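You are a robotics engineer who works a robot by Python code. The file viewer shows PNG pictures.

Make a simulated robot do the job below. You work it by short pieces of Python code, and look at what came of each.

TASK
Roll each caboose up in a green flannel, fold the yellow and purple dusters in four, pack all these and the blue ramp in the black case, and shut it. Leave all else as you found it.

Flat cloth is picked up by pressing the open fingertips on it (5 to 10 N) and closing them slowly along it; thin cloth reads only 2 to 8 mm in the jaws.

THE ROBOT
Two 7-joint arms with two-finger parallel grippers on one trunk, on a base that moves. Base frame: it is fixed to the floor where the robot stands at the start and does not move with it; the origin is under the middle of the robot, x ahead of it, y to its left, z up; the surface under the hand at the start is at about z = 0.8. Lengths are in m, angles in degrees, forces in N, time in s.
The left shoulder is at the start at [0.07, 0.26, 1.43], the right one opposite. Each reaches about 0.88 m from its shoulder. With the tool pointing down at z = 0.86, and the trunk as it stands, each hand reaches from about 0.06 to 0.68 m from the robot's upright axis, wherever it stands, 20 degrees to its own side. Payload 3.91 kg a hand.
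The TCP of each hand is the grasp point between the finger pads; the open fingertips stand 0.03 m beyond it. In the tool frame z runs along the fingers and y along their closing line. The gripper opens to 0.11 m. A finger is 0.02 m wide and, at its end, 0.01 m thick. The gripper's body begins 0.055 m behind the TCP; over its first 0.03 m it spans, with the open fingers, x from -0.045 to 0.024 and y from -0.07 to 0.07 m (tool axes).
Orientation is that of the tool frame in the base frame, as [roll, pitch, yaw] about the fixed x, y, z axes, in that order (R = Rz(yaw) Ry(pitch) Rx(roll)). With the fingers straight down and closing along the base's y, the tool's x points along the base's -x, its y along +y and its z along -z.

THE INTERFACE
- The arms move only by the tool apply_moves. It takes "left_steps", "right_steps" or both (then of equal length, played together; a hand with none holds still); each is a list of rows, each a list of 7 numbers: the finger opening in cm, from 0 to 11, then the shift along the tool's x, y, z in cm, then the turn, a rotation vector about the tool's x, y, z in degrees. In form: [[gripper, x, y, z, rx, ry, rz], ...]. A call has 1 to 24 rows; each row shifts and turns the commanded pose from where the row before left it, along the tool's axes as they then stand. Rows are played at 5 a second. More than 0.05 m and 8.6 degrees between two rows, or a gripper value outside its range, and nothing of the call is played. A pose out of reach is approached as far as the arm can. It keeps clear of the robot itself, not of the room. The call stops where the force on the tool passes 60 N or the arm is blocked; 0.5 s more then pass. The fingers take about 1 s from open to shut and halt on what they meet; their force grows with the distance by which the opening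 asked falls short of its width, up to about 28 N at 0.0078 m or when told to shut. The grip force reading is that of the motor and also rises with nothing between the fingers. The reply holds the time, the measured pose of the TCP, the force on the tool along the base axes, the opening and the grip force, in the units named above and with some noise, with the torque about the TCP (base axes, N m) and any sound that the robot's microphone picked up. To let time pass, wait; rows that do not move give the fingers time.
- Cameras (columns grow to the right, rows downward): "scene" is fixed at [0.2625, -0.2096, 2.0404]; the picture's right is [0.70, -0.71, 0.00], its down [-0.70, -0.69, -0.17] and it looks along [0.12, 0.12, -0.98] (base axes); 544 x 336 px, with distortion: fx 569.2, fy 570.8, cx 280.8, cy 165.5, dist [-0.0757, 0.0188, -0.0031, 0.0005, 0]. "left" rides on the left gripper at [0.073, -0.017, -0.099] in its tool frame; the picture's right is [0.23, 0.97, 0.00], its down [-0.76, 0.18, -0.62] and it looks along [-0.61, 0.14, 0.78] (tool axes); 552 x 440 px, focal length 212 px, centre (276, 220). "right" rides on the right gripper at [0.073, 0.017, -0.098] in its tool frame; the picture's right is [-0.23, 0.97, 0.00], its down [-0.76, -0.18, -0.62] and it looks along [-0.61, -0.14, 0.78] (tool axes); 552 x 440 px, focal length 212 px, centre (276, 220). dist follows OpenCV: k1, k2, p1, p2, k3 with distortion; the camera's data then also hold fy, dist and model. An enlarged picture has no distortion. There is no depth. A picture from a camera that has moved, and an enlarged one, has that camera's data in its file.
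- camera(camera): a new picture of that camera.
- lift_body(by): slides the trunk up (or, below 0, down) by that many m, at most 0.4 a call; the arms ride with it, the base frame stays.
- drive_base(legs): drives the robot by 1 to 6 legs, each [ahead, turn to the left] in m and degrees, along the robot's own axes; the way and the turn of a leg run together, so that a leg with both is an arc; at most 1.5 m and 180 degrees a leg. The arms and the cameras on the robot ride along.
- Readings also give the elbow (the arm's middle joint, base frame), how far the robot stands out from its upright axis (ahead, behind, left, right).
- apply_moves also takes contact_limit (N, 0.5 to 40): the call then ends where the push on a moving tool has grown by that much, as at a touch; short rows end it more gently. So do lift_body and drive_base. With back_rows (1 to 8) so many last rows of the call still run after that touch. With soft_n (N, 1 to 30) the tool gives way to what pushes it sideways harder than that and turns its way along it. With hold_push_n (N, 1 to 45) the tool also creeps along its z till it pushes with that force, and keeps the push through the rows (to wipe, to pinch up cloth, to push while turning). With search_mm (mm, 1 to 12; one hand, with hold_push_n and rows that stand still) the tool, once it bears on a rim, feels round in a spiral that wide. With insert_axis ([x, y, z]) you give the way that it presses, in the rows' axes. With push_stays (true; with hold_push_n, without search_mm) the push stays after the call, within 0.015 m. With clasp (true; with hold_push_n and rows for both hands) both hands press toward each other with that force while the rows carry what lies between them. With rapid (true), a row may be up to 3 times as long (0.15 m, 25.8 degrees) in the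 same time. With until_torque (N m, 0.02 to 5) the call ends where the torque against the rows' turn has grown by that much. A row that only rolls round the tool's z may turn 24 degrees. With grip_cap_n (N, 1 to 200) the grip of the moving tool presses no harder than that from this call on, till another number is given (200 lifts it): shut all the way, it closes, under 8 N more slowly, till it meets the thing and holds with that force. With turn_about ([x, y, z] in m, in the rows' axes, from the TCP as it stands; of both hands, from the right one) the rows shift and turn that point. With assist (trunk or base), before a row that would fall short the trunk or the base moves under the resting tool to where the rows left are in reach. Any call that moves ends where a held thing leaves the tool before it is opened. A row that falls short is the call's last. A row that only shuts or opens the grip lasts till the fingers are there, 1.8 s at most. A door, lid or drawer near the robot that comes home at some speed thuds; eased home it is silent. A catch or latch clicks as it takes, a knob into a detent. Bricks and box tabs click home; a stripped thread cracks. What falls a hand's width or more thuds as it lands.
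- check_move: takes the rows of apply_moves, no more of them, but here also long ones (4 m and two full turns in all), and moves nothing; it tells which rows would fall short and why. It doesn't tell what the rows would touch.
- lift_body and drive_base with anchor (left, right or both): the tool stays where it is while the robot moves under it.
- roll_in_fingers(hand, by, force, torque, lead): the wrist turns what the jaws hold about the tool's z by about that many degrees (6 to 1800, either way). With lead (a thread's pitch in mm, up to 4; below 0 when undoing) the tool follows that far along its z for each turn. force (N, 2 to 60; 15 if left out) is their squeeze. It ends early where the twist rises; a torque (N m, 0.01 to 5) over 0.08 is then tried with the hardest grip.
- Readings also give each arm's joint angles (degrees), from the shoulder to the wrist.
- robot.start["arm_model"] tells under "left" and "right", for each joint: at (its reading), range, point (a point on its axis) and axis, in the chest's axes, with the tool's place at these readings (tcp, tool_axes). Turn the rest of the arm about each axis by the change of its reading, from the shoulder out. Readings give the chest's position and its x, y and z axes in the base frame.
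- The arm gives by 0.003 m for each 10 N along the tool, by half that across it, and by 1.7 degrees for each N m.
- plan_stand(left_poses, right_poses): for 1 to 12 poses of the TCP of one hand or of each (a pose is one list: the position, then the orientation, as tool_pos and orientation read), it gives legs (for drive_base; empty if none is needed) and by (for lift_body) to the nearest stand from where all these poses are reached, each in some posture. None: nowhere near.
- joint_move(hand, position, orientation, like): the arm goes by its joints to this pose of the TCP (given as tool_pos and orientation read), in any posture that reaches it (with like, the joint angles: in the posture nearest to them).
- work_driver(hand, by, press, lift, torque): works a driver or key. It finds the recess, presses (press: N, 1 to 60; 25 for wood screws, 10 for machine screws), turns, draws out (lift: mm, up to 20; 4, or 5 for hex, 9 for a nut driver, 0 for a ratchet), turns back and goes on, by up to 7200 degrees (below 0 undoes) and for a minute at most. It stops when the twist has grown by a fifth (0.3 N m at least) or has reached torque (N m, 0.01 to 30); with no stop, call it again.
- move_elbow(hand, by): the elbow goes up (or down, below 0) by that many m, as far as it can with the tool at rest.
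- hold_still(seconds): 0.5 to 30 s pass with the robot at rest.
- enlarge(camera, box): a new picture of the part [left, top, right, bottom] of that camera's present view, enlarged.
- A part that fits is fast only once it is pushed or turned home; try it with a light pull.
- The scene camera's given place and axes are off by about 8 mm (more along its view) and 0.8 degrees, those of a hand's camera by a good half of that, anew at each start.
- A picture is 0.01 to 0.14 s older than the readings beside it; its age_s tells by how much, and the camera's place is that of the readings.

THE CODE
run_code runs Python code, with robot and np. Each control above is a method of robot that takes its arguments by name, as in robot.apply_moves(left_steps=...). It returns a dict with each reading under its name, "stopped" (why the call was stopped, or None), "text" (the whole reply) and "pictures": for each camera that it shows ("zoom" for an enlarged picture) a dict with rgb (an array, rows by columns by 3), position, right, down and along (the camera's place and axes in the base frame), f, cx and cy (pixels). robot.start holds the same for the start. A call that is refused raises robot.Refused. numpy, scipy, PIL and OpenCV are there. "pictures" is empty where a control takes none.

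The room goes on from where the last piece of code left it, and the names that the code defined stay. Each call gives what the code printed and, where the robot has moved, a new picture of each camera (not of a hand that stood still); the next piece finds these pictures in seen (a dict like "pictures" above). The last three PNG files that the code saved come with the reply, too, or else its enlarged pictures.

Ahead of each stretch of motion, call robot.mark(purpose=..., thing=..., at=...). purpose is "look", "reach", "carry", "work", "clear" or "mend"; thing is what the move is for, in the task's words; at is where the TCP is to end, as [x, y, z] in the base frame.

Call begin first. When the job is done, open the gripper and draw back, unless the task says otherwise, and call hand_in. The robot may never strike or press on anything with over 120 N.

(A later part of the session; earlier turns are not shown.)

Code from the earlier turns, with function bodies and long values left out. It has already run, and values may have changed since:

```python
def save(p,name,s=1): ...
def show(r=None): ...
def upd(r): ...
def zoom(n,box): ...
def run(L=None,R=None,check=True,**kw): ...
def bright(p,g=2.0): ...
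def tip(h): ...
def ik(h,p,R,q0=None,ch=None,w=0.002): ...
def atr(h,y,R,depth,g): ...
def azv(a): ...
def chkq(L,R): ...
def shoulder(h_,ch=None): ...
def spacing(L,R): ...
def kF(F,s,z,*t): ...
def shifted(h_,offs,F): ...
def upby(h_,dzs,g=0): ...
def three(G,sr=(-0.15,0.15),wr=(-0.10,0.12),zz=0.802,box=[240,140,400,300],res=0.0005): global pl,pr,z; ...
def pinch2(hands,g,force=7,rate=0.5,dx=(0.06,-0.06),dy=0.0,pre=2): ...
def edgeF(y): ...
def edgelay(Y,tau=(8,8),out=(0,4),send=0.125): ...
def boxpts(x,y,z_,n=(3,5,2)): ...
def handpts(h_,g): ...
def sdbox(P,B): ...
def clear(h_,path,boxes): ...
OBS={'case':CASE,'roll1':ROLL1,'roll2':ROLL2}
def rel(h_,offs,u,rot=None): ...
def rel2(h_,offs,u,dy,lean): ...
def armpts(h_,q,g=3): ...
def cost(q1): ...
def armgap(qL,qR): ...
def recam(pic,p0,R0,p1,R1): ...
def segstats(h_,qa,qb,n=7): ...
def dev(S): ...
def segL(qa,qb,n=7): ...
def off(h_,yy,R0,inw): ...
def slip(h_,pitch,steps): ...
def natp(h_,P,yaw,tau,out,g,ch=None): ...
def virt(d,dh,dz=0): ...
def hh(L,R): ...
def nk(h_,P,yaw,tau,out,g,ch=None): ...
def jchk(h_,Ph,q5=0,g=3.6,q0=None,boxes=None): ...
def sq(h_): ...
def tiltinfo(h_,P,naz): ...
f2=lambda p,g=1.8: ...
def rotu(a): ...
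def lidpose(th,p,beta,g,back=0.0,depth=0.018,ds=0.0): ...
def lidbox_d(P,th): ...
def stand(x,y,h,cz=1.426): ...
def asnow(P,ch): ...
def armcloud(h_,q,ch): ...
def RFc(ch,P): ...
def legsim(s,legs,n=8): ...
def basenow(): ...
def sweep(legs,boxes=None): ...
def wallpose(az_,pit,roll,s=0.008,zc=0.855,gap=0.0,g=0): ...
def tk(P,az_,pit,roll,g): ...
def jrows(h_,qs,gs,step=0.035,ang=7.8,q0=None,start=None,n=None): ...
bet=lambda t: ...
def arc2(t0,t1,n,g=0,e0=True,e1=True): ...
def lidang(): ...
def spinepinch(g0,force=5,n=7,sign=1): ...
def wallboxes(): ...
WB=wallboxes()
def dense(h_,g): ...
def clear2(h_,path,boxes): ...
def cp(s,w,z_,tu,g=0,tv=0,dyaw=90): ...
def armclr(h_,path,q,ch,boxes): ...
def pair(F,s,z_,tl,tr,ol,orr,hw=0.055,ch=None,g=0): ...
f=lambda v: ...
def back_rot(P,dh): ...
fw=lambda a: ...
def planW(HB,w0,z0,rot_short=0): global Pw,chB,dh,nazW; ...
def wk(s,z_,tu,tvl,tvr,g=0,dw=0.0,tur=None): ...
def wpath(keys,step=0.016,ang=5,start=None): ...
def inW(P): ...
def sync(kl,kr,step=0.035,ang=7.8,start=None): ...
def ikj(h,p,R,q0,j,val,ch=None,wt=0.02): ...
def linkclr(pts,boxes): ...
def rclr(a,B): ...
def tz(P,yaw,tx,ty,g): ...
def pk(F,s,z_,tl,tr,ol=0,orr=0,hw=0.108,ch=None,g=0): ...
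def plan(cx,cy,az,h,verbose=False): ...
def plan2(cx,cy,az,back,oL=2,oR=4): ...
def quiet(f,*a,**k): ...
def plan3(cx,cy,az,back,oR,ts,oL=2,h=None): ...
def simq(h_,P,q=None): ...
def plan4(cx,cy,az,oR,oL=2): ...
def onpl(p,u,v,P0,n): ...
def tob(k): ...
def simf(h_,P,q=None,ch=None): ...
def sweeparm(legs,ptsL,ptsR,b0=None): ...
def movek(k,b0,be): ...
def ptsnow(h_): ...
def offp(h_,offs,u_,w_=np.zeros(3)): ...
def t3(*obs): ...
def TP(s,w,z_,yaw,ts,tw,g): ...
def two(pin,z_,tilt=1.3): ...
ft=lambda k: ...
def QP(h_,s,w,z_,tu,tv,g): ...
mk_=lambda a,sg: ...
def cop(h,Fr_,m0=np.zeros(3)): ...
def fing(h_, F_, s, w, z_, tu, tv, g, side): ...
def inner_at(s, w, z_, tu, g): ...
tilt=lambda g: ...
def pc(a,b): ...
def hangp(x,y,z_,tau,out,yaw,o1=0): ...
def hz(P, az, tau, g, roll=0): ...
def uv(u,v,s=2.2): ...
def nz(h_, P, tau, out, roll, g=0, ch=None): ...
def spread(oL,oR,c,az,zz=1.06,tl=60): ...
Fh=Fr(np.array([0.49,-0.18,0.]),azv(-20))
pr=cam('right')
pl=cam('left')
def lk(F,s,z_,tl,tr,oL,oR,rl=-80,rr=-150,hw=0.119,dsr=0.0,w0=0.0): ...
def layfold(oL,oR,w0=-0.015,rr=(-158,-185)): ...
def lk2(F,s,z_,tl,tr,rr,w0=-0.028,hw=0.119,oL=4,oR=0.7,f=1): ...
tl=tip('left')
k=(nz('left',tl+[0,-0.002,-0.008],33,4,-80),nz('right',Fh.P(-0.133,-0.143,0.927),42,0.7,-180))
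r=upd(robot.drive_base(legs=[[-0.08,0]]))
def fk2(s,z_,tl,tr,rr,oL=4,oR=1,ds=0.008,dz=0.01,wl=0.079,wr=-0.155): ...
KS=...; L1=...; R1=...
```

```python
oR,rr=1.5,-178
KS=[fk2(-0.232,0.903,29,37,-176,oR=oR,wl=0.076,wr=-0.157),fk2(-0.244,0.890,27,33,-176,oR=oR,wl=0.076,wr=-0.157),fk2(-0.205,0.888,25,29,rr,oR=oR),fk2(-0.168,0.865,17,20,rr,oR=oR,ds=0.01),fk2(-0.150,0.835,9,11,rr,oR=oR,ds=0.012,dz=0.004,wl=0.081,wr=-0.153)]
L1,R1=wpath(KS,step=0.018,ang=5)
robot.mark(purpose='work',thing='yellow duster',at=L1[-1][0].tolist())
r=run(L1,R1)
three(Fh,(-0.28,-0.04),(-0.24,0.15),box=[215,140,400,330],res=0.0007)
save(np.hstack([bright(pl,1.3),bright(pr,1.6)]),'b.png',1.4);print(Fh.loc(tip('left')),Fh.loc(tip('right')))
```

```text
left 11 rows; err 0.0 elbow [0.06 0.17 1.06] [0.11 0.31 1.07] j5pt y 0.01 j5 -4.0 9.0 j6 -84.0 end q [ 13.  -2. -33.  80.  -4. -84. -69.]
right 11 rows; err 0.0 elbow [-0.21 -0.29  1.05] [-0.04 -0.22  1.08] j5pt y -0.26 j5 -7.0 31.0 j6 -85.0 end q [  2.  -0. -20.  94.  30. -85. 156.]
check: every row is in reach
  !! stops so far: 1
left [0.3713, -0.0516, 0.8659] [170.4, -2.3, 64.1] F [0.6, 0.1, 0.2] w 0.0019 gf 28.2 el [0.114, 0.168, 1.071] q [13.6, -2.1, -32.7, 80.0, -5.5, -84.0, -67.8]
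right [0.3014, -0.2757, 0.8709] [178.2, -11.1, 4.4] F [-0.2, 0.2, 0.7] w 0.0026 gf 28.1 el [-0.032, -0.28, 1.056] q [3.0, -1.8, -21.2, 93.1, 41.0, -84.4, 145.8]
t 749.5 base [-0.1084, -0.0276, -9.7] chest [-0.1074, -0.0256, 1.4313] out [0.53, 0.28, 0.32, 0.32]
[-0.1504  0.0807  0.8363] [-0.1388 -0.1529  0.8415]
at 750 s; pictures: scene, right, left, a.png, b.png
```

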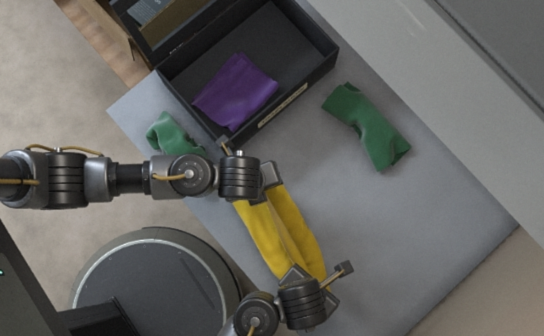

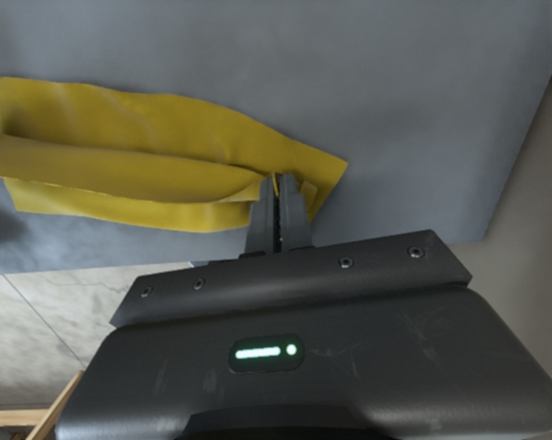

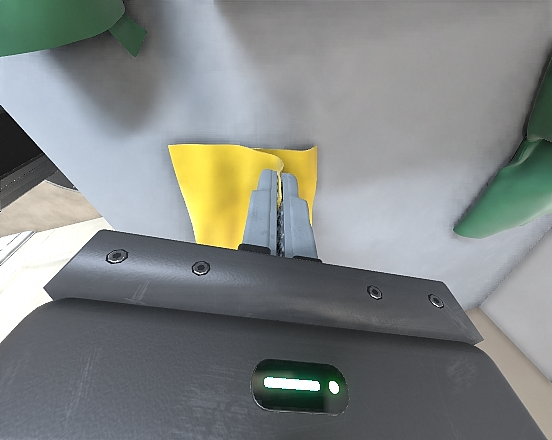

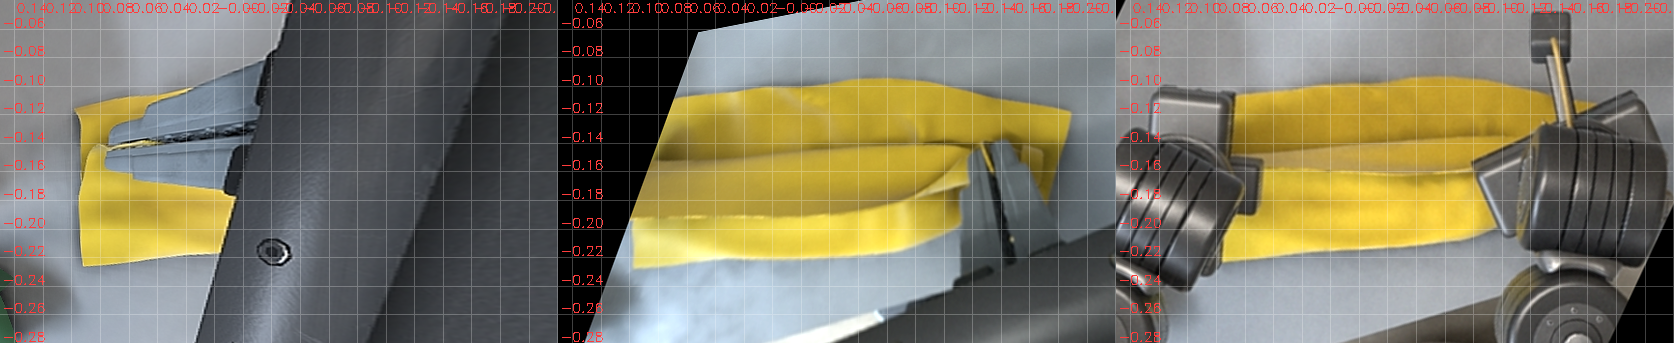

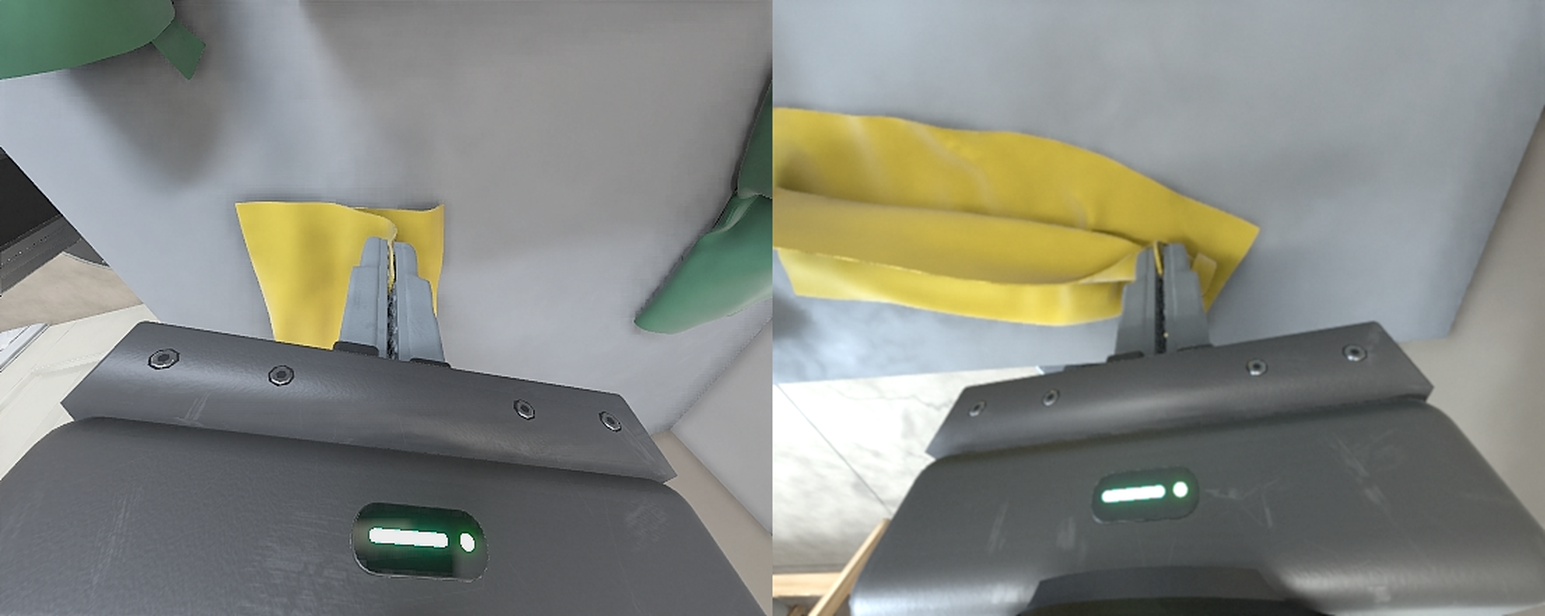

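```python
def kk2(l,r_,oL=4,oR=1,rr=-178,wl=0.077,wr=-0.155):
    return (nz('left',Fh.P(l[0],wl,l[1]),l[2],oL,-80),nz('right',Fh.P(r_[0],wr,r_[1]),r_[2],oR,rr))
for oL,oR in((4,1),(5,0.5),(3,1.5)):
    KK=[((-0.185,0.878,16),(-0.17,0.897,26)),((-0.222,0.903,26),(-0.208,0.935,38)),((-0.25,0.89,25),(-0.245,0.905,35)),((-0.27,0.868,20),(-0.275,0.868,28)),((-0.235,0.876,17),(-0.232,0.879,26)),((-0.19,0.868,12),(-0.182,0.874,21)),((-0.152,0.838,6),(-0.143,0.845,12))]
    KS=[kk2(a,b,oL,oR,rr=-174) for a,b in KK]
    L1,R1=wpath(KS,step=0.02,ang=5.5);print(oL,oR);simf('left',L1);simf('right',R1)
    q=None;j7=[]
    for a,B,g in R1:q=ik('right',a,B,q)[0];j7.append(int(q[6]))
    print('   j7',j7)
clear('left',L1,OBS);clear2('left',L1,WB);print(chkq(L1,R1))
print([round(float(np.linalg.norm(a[0]+0.03*a[1][:,2]-b[0]-0.03*b[1][:,2])),3) for a,b in zip(L1,R1)])
```

```text
4 1
left 19 err 0.0 j2 margin 6.7 near sing 6.7 j4 112.0 j5 -6.0 1.0 j6 -89.0 -79.0 wall 0.632 {'lid': 0.205, 'rail': 0.286} end [ 15.  -4. -32.  78.  -5. -87. -70.] [0.12 0.16 1.07]
right 19 err 0.0 j2 margin -0.0 near sing 6.0 j4 126.0 j5 -3.0 41.0 j6 -85.0 -62.0 wall 0.172 {'lid': 0.476, 'rail': 0.352} end [  1.   0. -18.  97.  23. -85. 157.] [-0.05 -0.29  1.05]
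   j7 [145, 143, 141, 139, 146, 158, 161, 161, 161, 158, 156, 153, 152, 153, 154, 156, 157, 157, 157]
5 0.5
left 19 err 0.0 j2 margin 7.4 near sing 7.4 j4 112.0 j5 -5.0 3.0 j6 -89.0 -79.0 wall 0.634 {'lid': 0.206, 'rail': 0.288} end [ 15.  -3. -34.  78.  -4. -87. -69.] [0.12 0.16 1.07]
right 19 err 0.0 j2 margin -0.0 near sing 5.8 j4 126.0 j5 -7.0 41.0 j6 -85.0 -62.0 wall 0.176 {'lid': 0.476, 'rail': 0.351} end [  0.  -0. -17.  97.  18. -85. 160.] [-0.05 -0.29  1.05]
   j7 [144, 143, 140, 138, 150, 161, 164, 163, 163, 160, 157, 155, 154, 155, 157, 158, 159, 159, 159]
3 1.5
left 19 err 0.0 j2 margin 6.1 near sing 6.1 j4 112.0 j5 -6.0 -1.0 j6 -89.0 -78.0 wall 0.63 {'lid': 0.203, 'rail': 0.284} end [ 14.  -4. -30.  78.  -5. -87. -71.] [0.12 0.16 1.07]
right 19 err 0.0 j2 margin 0.5 near sing 6.1 j4 126.0 j5 1.0 41.0 j6 -85.0 -62.0 wall 0.168 {'lid': 0.476, 'rail': 0.352} end [  1.   0. -20.  96.  27. -85. 155.] [-0.05 -0.29  1.05]
   j7 [145, 143, 142, 140, 143, 155, 159, 160, 159, 157, 155, 152, 150, 151, 152, 154, 155, 155, 155]
left {'case': (0.035, 19), 'roll1': (0.172, 19), 'roll2': (0.049, 11), 'wall': 0.36, 'minz': 0.8368}
left {'near': (0.044, 19), 'far': (0.263, 19), 'front': (0.044, 19), 'back': (0.213, 14), 'lid': (0.203, 6), 'minz': 0.8368}
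every row is in reach
[0.234, 0.233, 0.233, 0.233, 0.234, 0.235, 0.234, 0.233, 0.232, 0.232, 0.232, 0.232, 0.232, 0.232, 0.232, 0.232, 0.232, 0.232, 0.232]
at 750 s; pictures: scene
```

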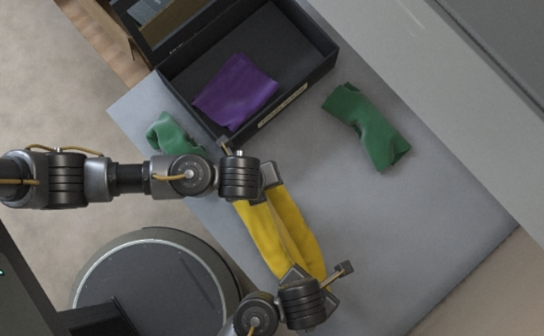

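```python
KS=[kk2(a,b,4,1,rr=-174) for a,b in KK]
L1,R1=wpath(KS[:4],step=0.02,ang=5.5)
robot.mark(purpose='mend',thing='yellow duster',at=KS[-1][0][0].tolist())
r=run(L1,R1)
three(Fh,(-0.31,-0.07),(-0.24,0.15),box=[205,150,390,335],res=0.0007)
save(np.hstack([bright(pl,1.3),bright(pr,1.6)]),'b.png',1.4);print(Fh.loc(tip('left')),Fh.loc(tip('right')))
```

```text
left 12 rows; err 0.0 elbow [0.04 0.17 1.06] [0.11 0.3  1.07] j5pt y 0.02 j5 -6.0 1.0 j6 -86.0 end q [ -0.  15. -47. 110.  -1. -80. -60.]
right 12 rows; err 0.0 elbow [-0.23 -0.28  1.05] [-0.05 -0.23  1.09] j5pt y -0.26 j5 -4.0 41.0 j6 -84.0 end q [-29.  -3. -10. 119.   1. -64. 155.]
check: every row is in reach
  !! stops so far: 1
left [0.2527, -0.0096, 0.8962] [159.4, -0.2, 58.5] F [0.4, 0.1, 0.2] w 0.0019 gf 28.0 el [0.041, 0.294, 1.061] q [-0.1, 15.8, -48.0, 110.2, -2.4, -80.3, -58.4]
right [0.1643, -0.235, 0.8934] [176.1, -27.7, 20.2] F [0.0, 0.7, 0.7] w 0.0026 gf 27.6 el [-0.23, -0.211, 1.091] q [-29.7, -8.2, -5.3, 119.4, -2.4, -64.2, 151.5]
t 752.8 base [-0.1084, -0.0276, -9.7] chest [-0.1075, -0.0259, 1.4309] out [0.39, 0.28, 0.41, 0.32]
[-0.2709  0.077   0.8681] [-0.2753 -0.1557  0.8669]
at 753 s; pictures: scene, right, left, a.png, b.png
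```

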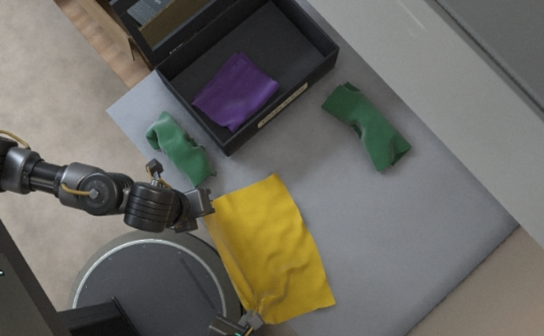

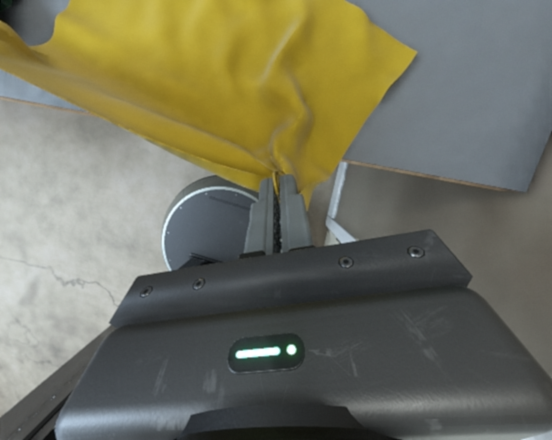

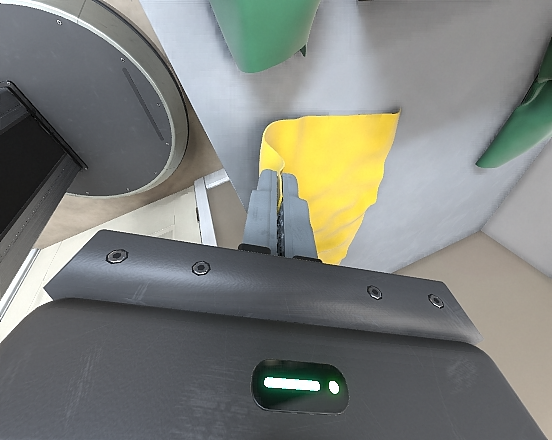

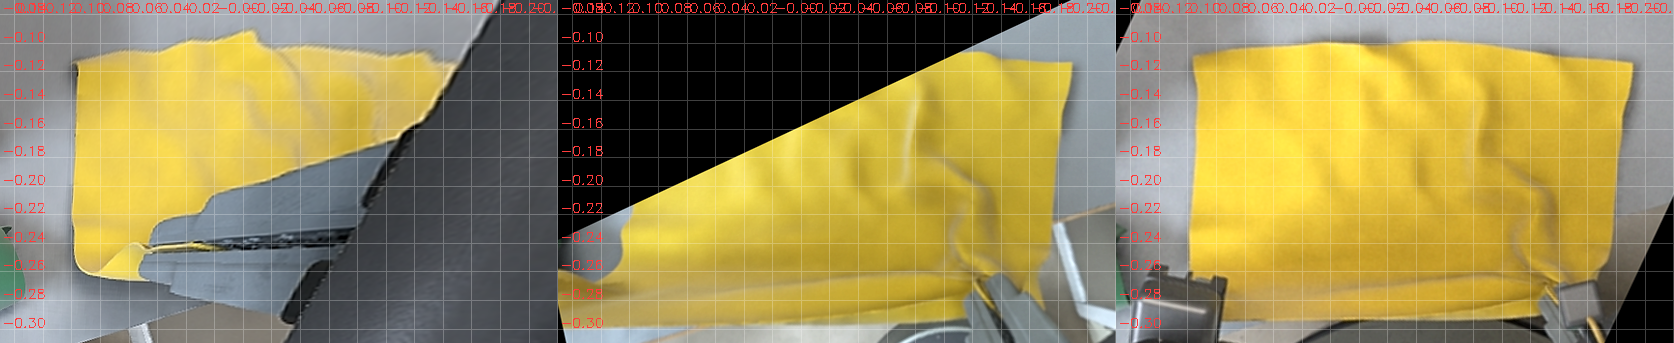

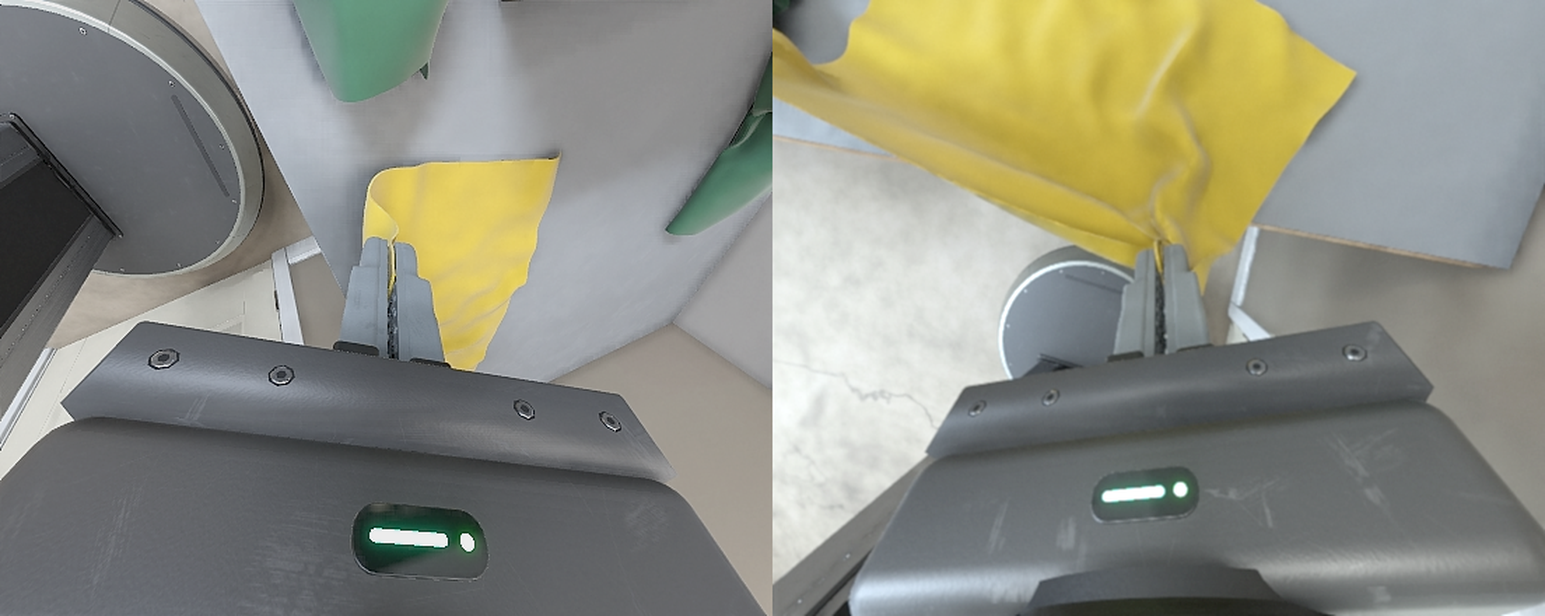

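```python
KK2=[((-0.235,0.872,16),(-0.232,0.873,26)),((-0.19,0.864,11),(-0.182,0.868,20)),((-0.148,0.836,6),(-0.136,0.838,11))]
KS=[kk2(a,b,4,1,rr=-176,wl=0.079,wr=-0.155) for a,b in KK2]
L1,R1=wpath(KS,step=0.017,ang=5);simf('left',L1);simf('right',R1)
robot.mark(purpose='work',thing='yellow duster',at=KS[-1][0][0].tolist())
r=run(L1,R1)
three(Fh,(-0.28,-0.06),(-0.24,0.15),box=[205,150,390,335],res=0.0007)
save(np.hstack([bright(pl,1.3),bright(pr,1.6)]),'b.png',1.4);print(Fh.loc(tip('left')),Fh.loc(tip('right')))
```

```text
left 10 err 0.0 j2 margin 6.8 near sing 6.8 j4 109.0 j5 -6.0 -3.0 j6 -89.0 -82.0 wall 0.631 {'lid': 0.207, 'rail': 0.283} end [ 15.  -4. -32.  77.  -6. -86. -68.] [0.12 0.16 1.07]
right 10 err 0.0 j2 margin -0.0 near sing 6.4 j4 119.0 j5 1.0 27.0 j6 -84.0 -66.0 wall 0.177 {'lid': 0.489, 'rail': 0.345} end [  2.  -1. -18.  93.  27. -84. 155.] [-0.04 -0.29  1.05]
left 10 rows; err 0.0 elbow [0.04 0.16 1.05] [0.12 0.28 1.07] j5pt y 0.0 j5 -6.0 -3.0 j6 -89.0 end q [ 15.  -4. -32.  77.  -6. -86. -68.]
right 10 rows; err 0.0 elbow [-0.22 -0.29  1.05] [-0.04 -0.22  1.09] j5pt y -0.25 j5 1.0 27.0 j6 -84.0 end q [  2.  -1. -18.  93.  27. -84. 155.]
check: every row is in reach
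  !! stops so far: 1
left [0.3747, -0.055, 0.8656] [173.4, -3.1, 64.0] F [0.5, 0.0, 0.1] w 0.0019 gf 27.9 el [0.124, 0.157, 1.075] q [15.6, -3.6, -31.9, 76.9, -7.1, -86.5, -67.2]
right [0.3037, -0.2788, 0.8687] [178.0, -10.8, 6.4] F [-0.4, 0.3, 0.4] w 0.0026 gf 27.9 el [-0.031, -0.28, 1.055] q [3.0, -1.9, -19.7, 92.8, 37.8, -84.4, 145.6]
t 755.4 base [-0.1084, -0.0276, -9.7] chest [-0.1074, -0.0257, 1.4305] out [0.53, 0.28, 0.32, 0.32]
[-0.1475  0.0793  0.8358] [-0.1358 -0.155   0.8392]
at 756 s; pictures: scene, right, left, a.png, b.png
```

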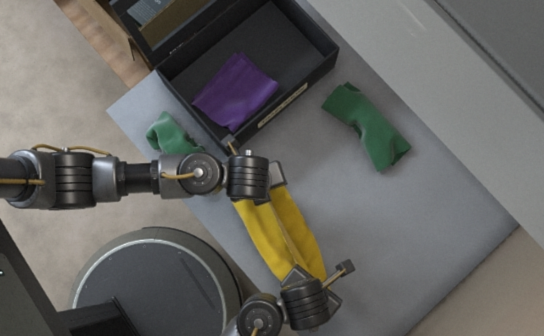

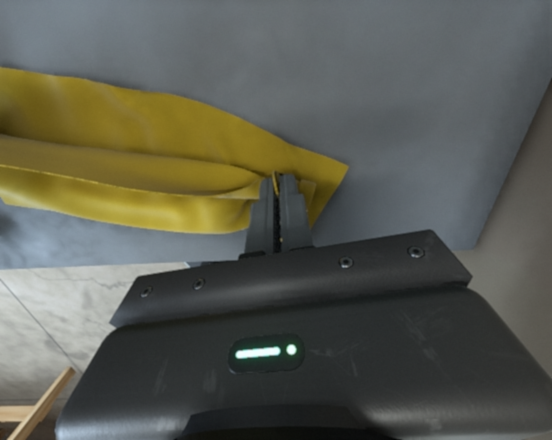

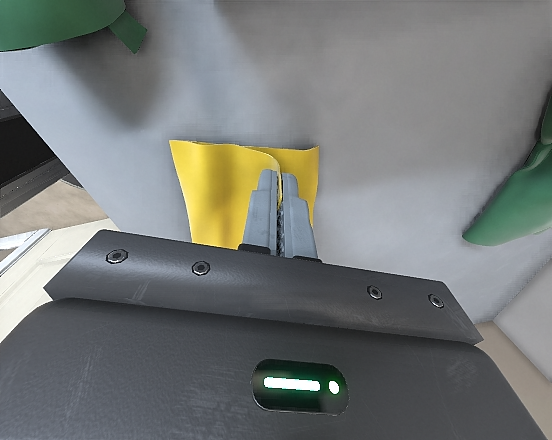

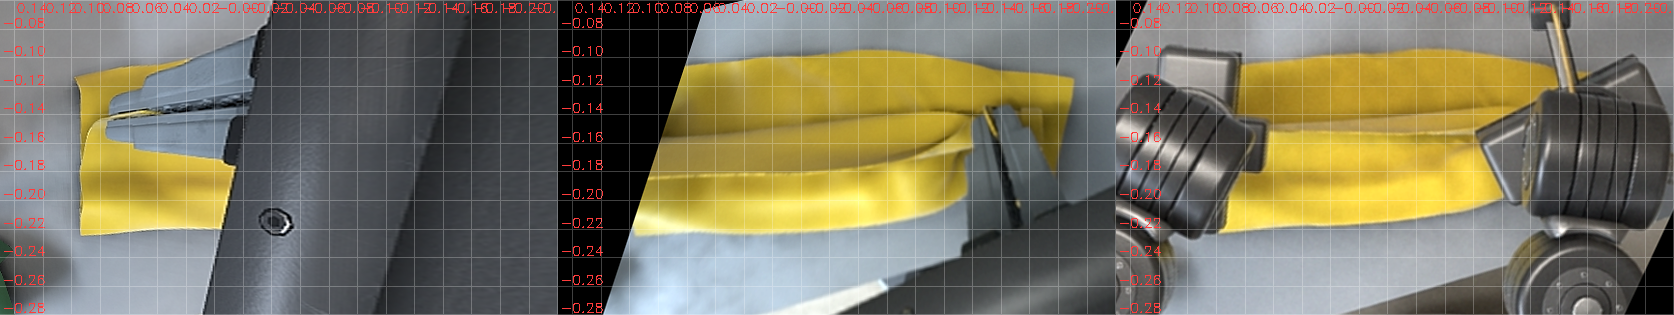

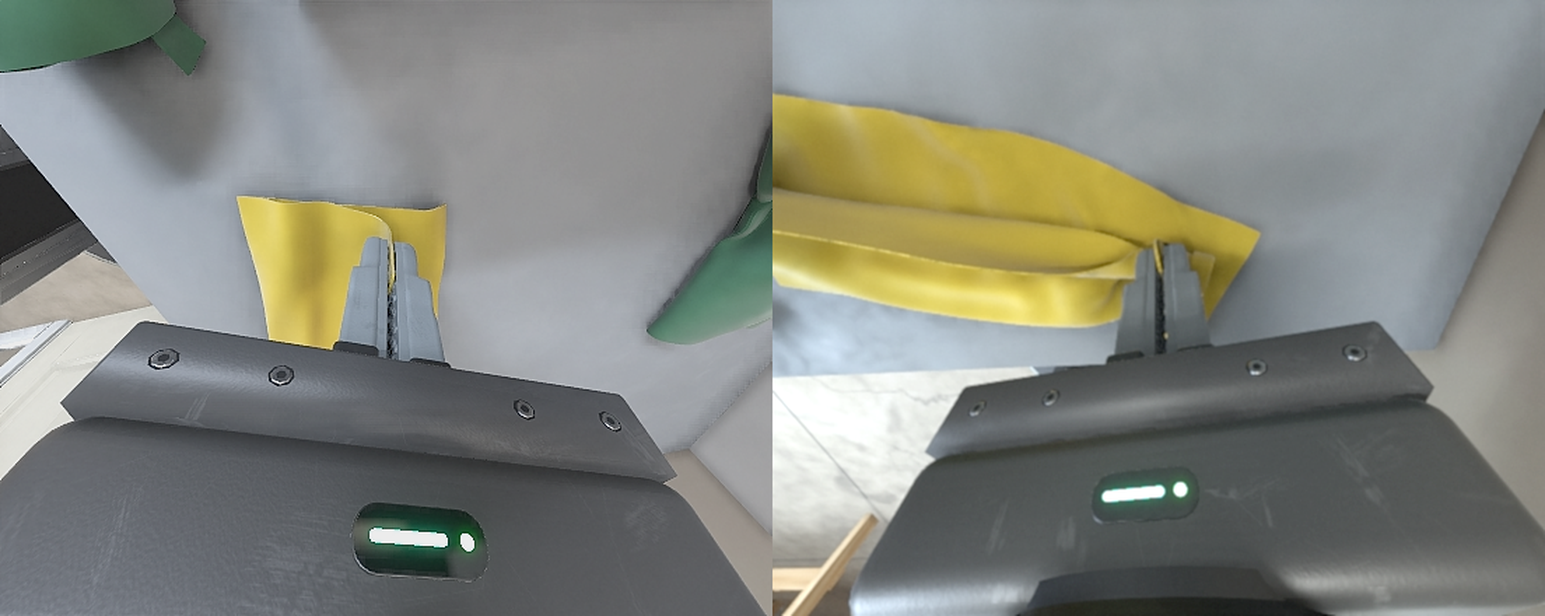

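```python
zr=zoom('right',[180,120,370,270]);save(bright(zr,1.7),'a.png',2)
z=zoom('scene',[255,230,355,320]);save(bright(z,1.2),'b.png',1.8)
```

```text
at 756 s; pictures: a.png, b.png
```

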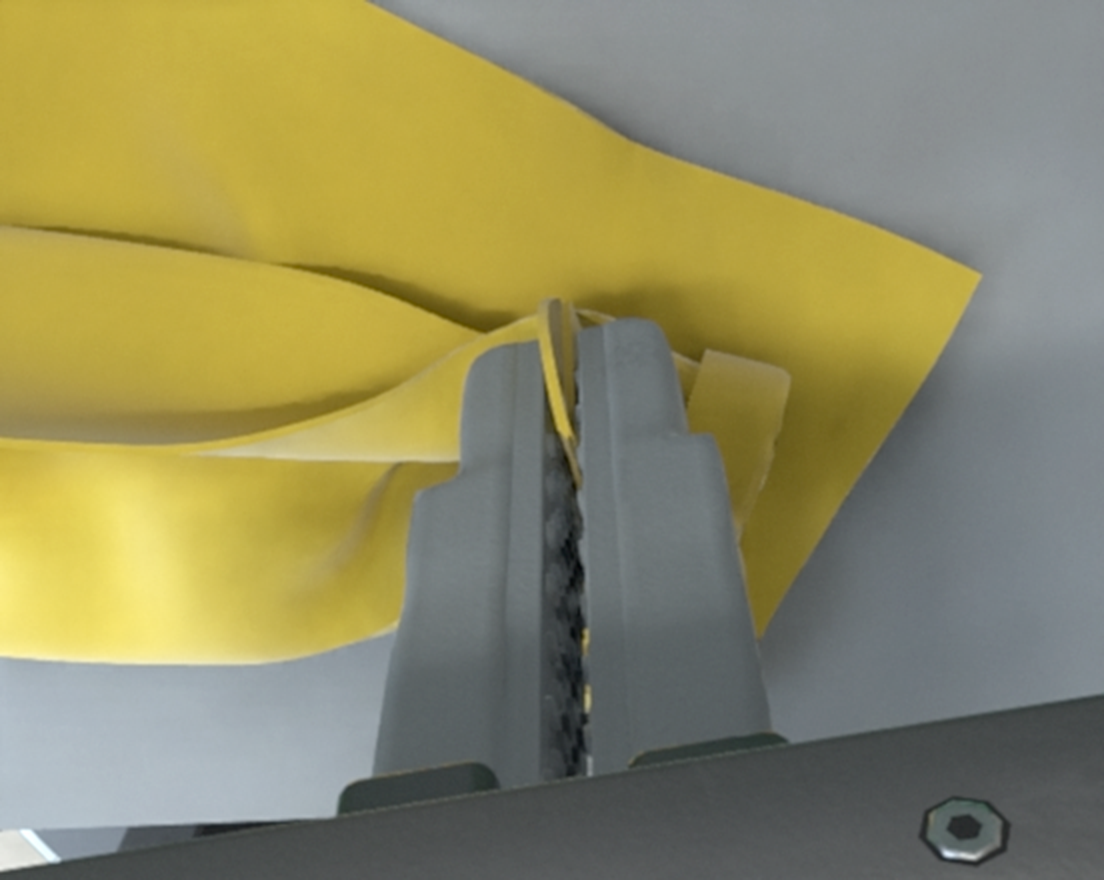

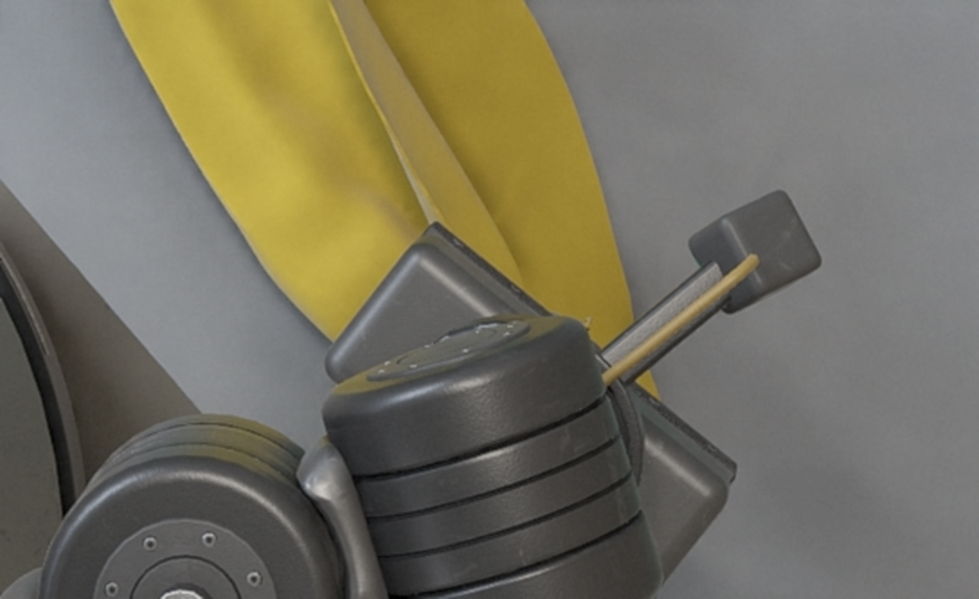

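```python
KK3=[((-0.185,0.874,15),(-0.172,0.892,25)),((-0.222,0.897,24),(-0.21,0.922,36)),((-0.246,0.888,23),(-0.245,0.897,33)),((-0.252,0.879,21),(-0.262,0.872,28)),((-0.226,0.877,17),(-0.232,0.86,23)),((-0.19,0.848,9),(-0.195,0.829,15)),((-0.156,0.822,5),(-0.155,0.819,9))]
KS=[kk2(a,b,4,1,rr=-176,wl=0.079,wr=-0.155) for a,b in KK3]
L1,R1=wpath(KS,step=0.019,ang=5.5);simf('left',L1);simf('right',R1);clear2('left',L1,WB);clear('left',L1,OBS)
print([round(float(np.linalg.norm(a[0]+0.03*a[1][:,2]-b[0]-0.03*b[1][:,2])),3) for a,b in zip(L1,R1)])
robot.mark(purpose='mend',thing='yellow duster',at=KS[-1][0][0].tolist())
r=run(L1,R1)
three(Fh,(-0.28,-0.06),(-0.24,0.15),box=[205,150,390,335],res=0.0007)
save(np.hstack([bright(pl,1.3),bright(pr,1.6)]),'b.png',1.4);print(Fh.loc(tip('left')),Fh.loc(tip('right')))
```

```text
left 18 err 0.0 j2 margin 6.9 near sing 6.9 j4 111.0 j5 -7.0 -3.0 j6 -88.0 -81.0 wall 0.633 {'lid': 0.203, 'rail': 0.288} end [ 15.  -4. -32.  75.  -6. -85. -68.] [0.12 0.16 1.07]
right 18 err 0.0 j2 margin -0.0 near sing 5.8 j4 124.0 j5 -2.0 38.0 j6 -84.0 -64.0 wall 0.184 {'lid': 0.479, 'rail': 0.352} end [  0.  -1. -18.  92.  22. -83. 158.] [-0.05 -0.28  1.05]
left {'near': (0.031, 18), 'far': (0.264, 18), 'front': (0.031, 18), 'back': (0.213, 14), 'lid': (0.204, 6), 'minz': 0.8207}
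left {'case': (0.022, 18), 'roll1': (0.167, 18), 'roll2': (0.057, 11), 'wall': 0.361, 'minz': 0.8207}
[0.235, 0.235, 0.235, 0.235, 0.235, 0.236, 0.236, 0.235, 0.234, 0.234, 0.234, 0.235, 0.235, 0.235, 0.235, 0.234, 0.234, 0.234]
left 18 rows; err 0.0 elbow [0.04 0.16 1.05] [0.12 0.29 1.07] j5pt y 0.0 j5 -7.0 -3.0 j6 -88.0 end q [ 15.  -4. -32.  75.  -6. -85. -68.]
right 18 rows; err 0.0 elbow [-0.22 -0.28  1.05] [-0.04 -0.23  1.08] j5pt y -0.26 j5 -2.0 38.0 j6 -84.0 end q [  0.  -1. -18.  92.  22. -83. 158.]
check: every row is in reach
  !! stops so far: 1
left [0.3664, -0.0525, 0.8521] [174.5, -2.7, 63.7] F [0.1, 0.1, 0.5] w 0.0019 gf 27.7 el [0.12, 0.158, 1.074] q [14.9, -3.6, -31.5, 75.2, -8.3, -85.1, -66.5]
right [0.2863, -0.2723, 0.8483] [178.2, -8.9, 7.1] F [-0.1, 0.4, 0.3] w 0.0026 gf 28.2 el [-0.044, -0.274, 1.054] q [0.9, -2.4, -18.9, 91.1, 33.5, -82.6, 148.2]
t 759.9 base [-0.1084, -0.0276, -9.7] chest [-0.1076, -0.0259, 1.4314] out [0.52, 0.28, 0.32, 0.32]
[-0.1567  0.0786  0.8223] [-0.1553 -0.1551  0.8187]
at 760 s; pictures: scene, right, left, a.png, b.png
```

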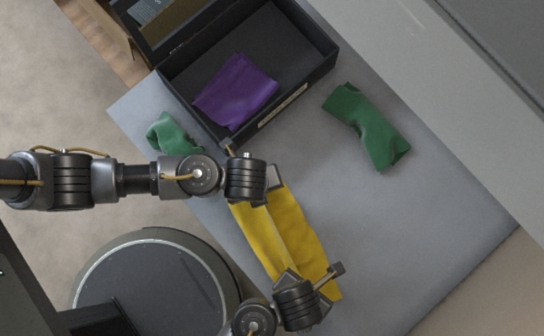

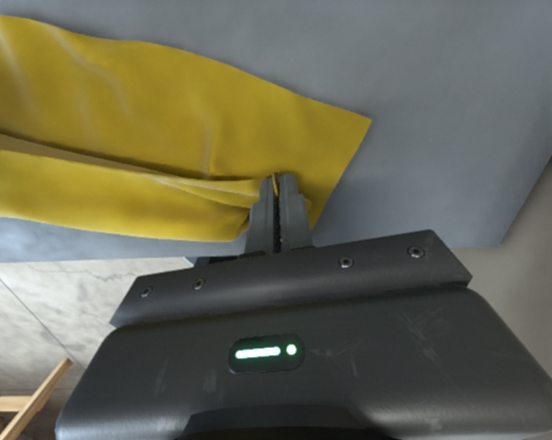

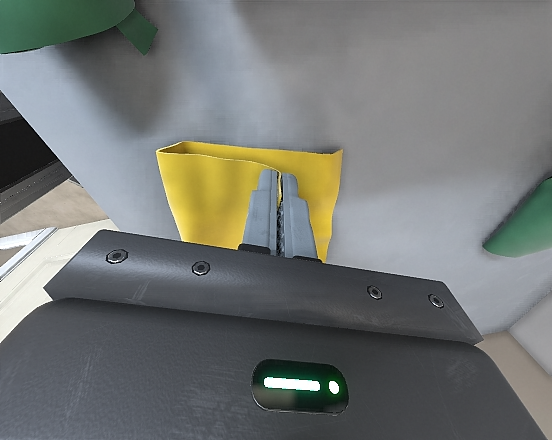

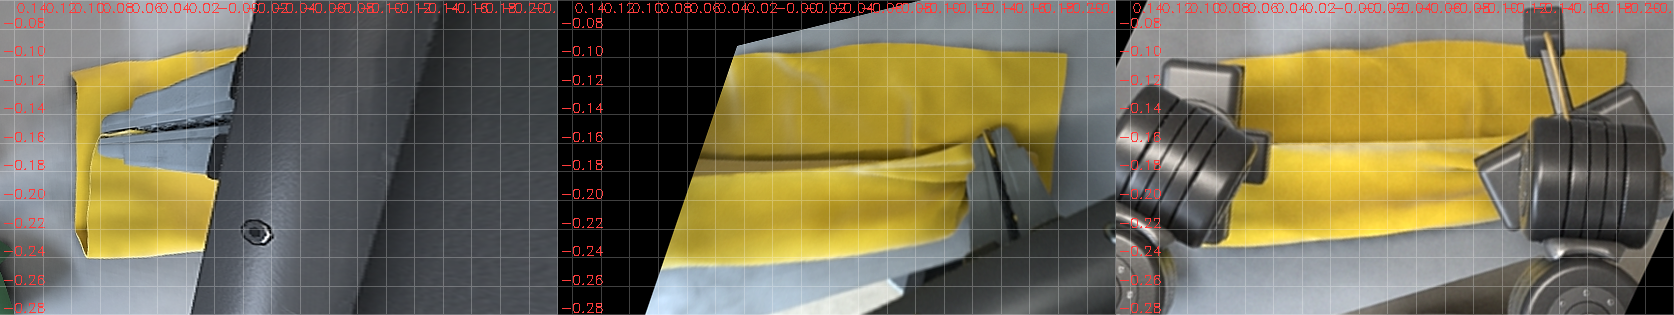

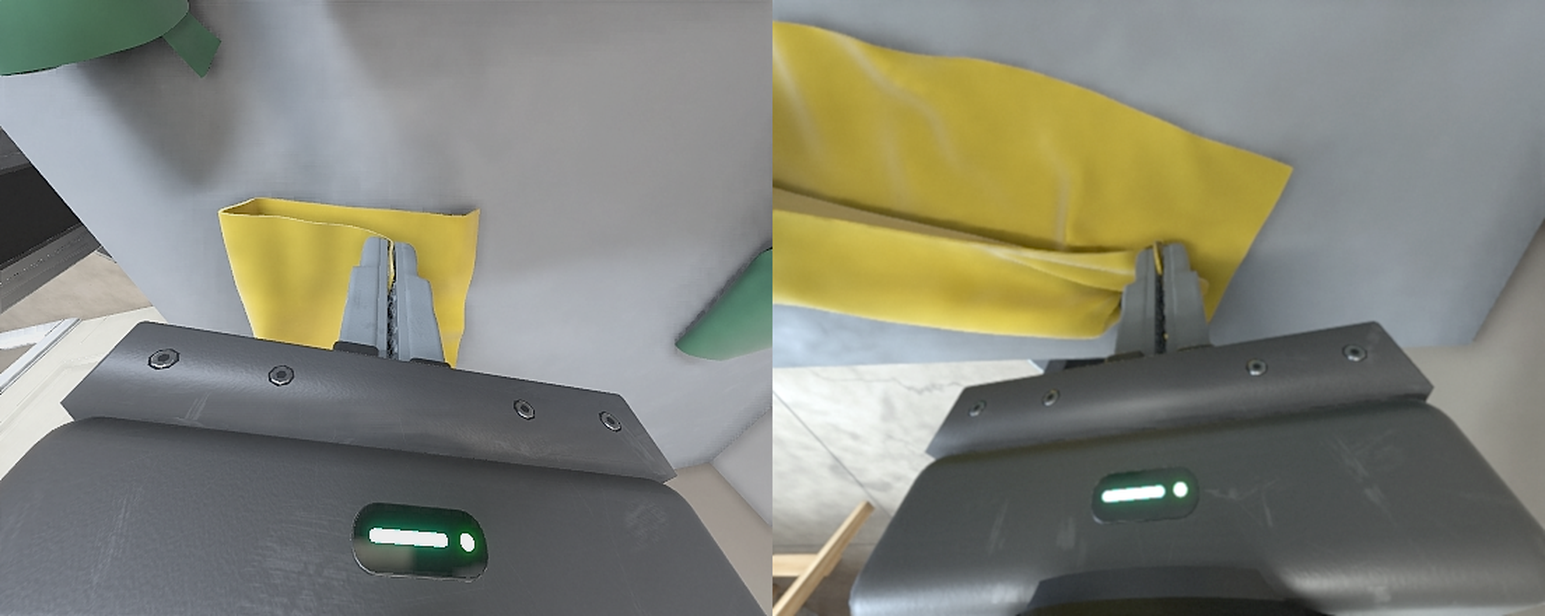

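```python
KS=[kk2((-0.145,0.815,4),(-0.13,0.818,6),4,1,rr=-180,wl=0.083,wr=-0.152),kk2((-0.136,0.8075,3),(-0.108,0.811,3),4,1,rr=-186,wl=0.085,wr=-0.149)]
L1,R1=wpath(KS,step=0.012,ang=4);simf('left',L1);simf('right',R1);o=clear2('left',L1,WB)
robot.mark(purpose='work',thing='yellow duster',at=KS[-1][0][0].tolist())
if o['front'][0]>0.008:r=run(L1,R1)
three(Fh,(-0.28,-0.06),(-0.24,0.15),box=[205,150,390,335],res=0.0007)
save(np.hstack([bright(pl,1.3),bright(pr,1.6)]),'b.png',1.4);print(Fh.loc(tip('left')),Fh.loc(tip('right')))
```

```text
left 6 err 0.0 j2 margin 6.1 near sing 6.1 j4 74.0 j5 -8.0 -8.0 j6 -85.0 -82.0 wall 0.618 {'lid': 0.196, 'rail': 0.279} end [ 19.  -5. -31.  65.  -8. -82. -67.] [0.14 0.14 1.09]
right 6 err 0.0 j2 margin 4.3 near sing 4.3 j4 90.0 j5 34.0 37.0 j6 -85.0 -83.0 wall 0.194 {'lid': 0.459, 'rail': 0.304} end [ 12.  -5. -16.  76.  37. -85. 155.] [ 0.03 -0.27  1.07]
left {'near': (0.022, 6), 'far': (0.242, 6), 'front': (0.018, 6), 'back': (0.218, 1), 'lid': (0.223, 1), 'minz': 0.8064}
left 6 rows; err 0.0 elbow [0.12 0.14 1.08] [0.14 0.16 1.09] j5pt y -0.0 j5 -8.0 -8.0 j6 -85.0 end q [ 19.  -5. -31.  65.  -8. -82. -67.]
right 6 rows; err 0.0 elbow [-0.04 -0.27  1.06] [ 0.03 -0.27  1.07] j5pt y -0.24 j5 34.0 37.0 j6 -85.0 end q [ 12.  -5. -16.  76.  37. -85. 155.]
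check: every row is in reach
  !! stops so far: 1
left [0.3894, -0.0542, 0.8373] [176.4, -3.7, 64.9] F [0.3, 0.4, 0.4] w 0.0019 gf 28.6 el [0.146, 0.143, 1.087] q [19.5, -5.2, -30.9, 65.3, -7.9, -82.2, -66.4]
right [0.3366, -0.2821, 0.841] [179.3, -3.2, -4.4] F [-0.6, 0.6, 1.2] w 0.0026 gf 27.9 el [0.03, -0.268, 1.07] q [12.0, -5.6, -15.9, 75.6, 37.5, -84.6, 153.7]
t 761.9 base [-0.1084, -0.0276, -9.7] chest [-0.1074, -0.0258, 1.4314] out [0.58, 0.28, 0.32, 0.32]
[-0.1355  0.0856  0.8074] [-0.1075 -0.1483  0.811 ]
at 762 s; pictures: scene, right, left, a.png, b.png
```

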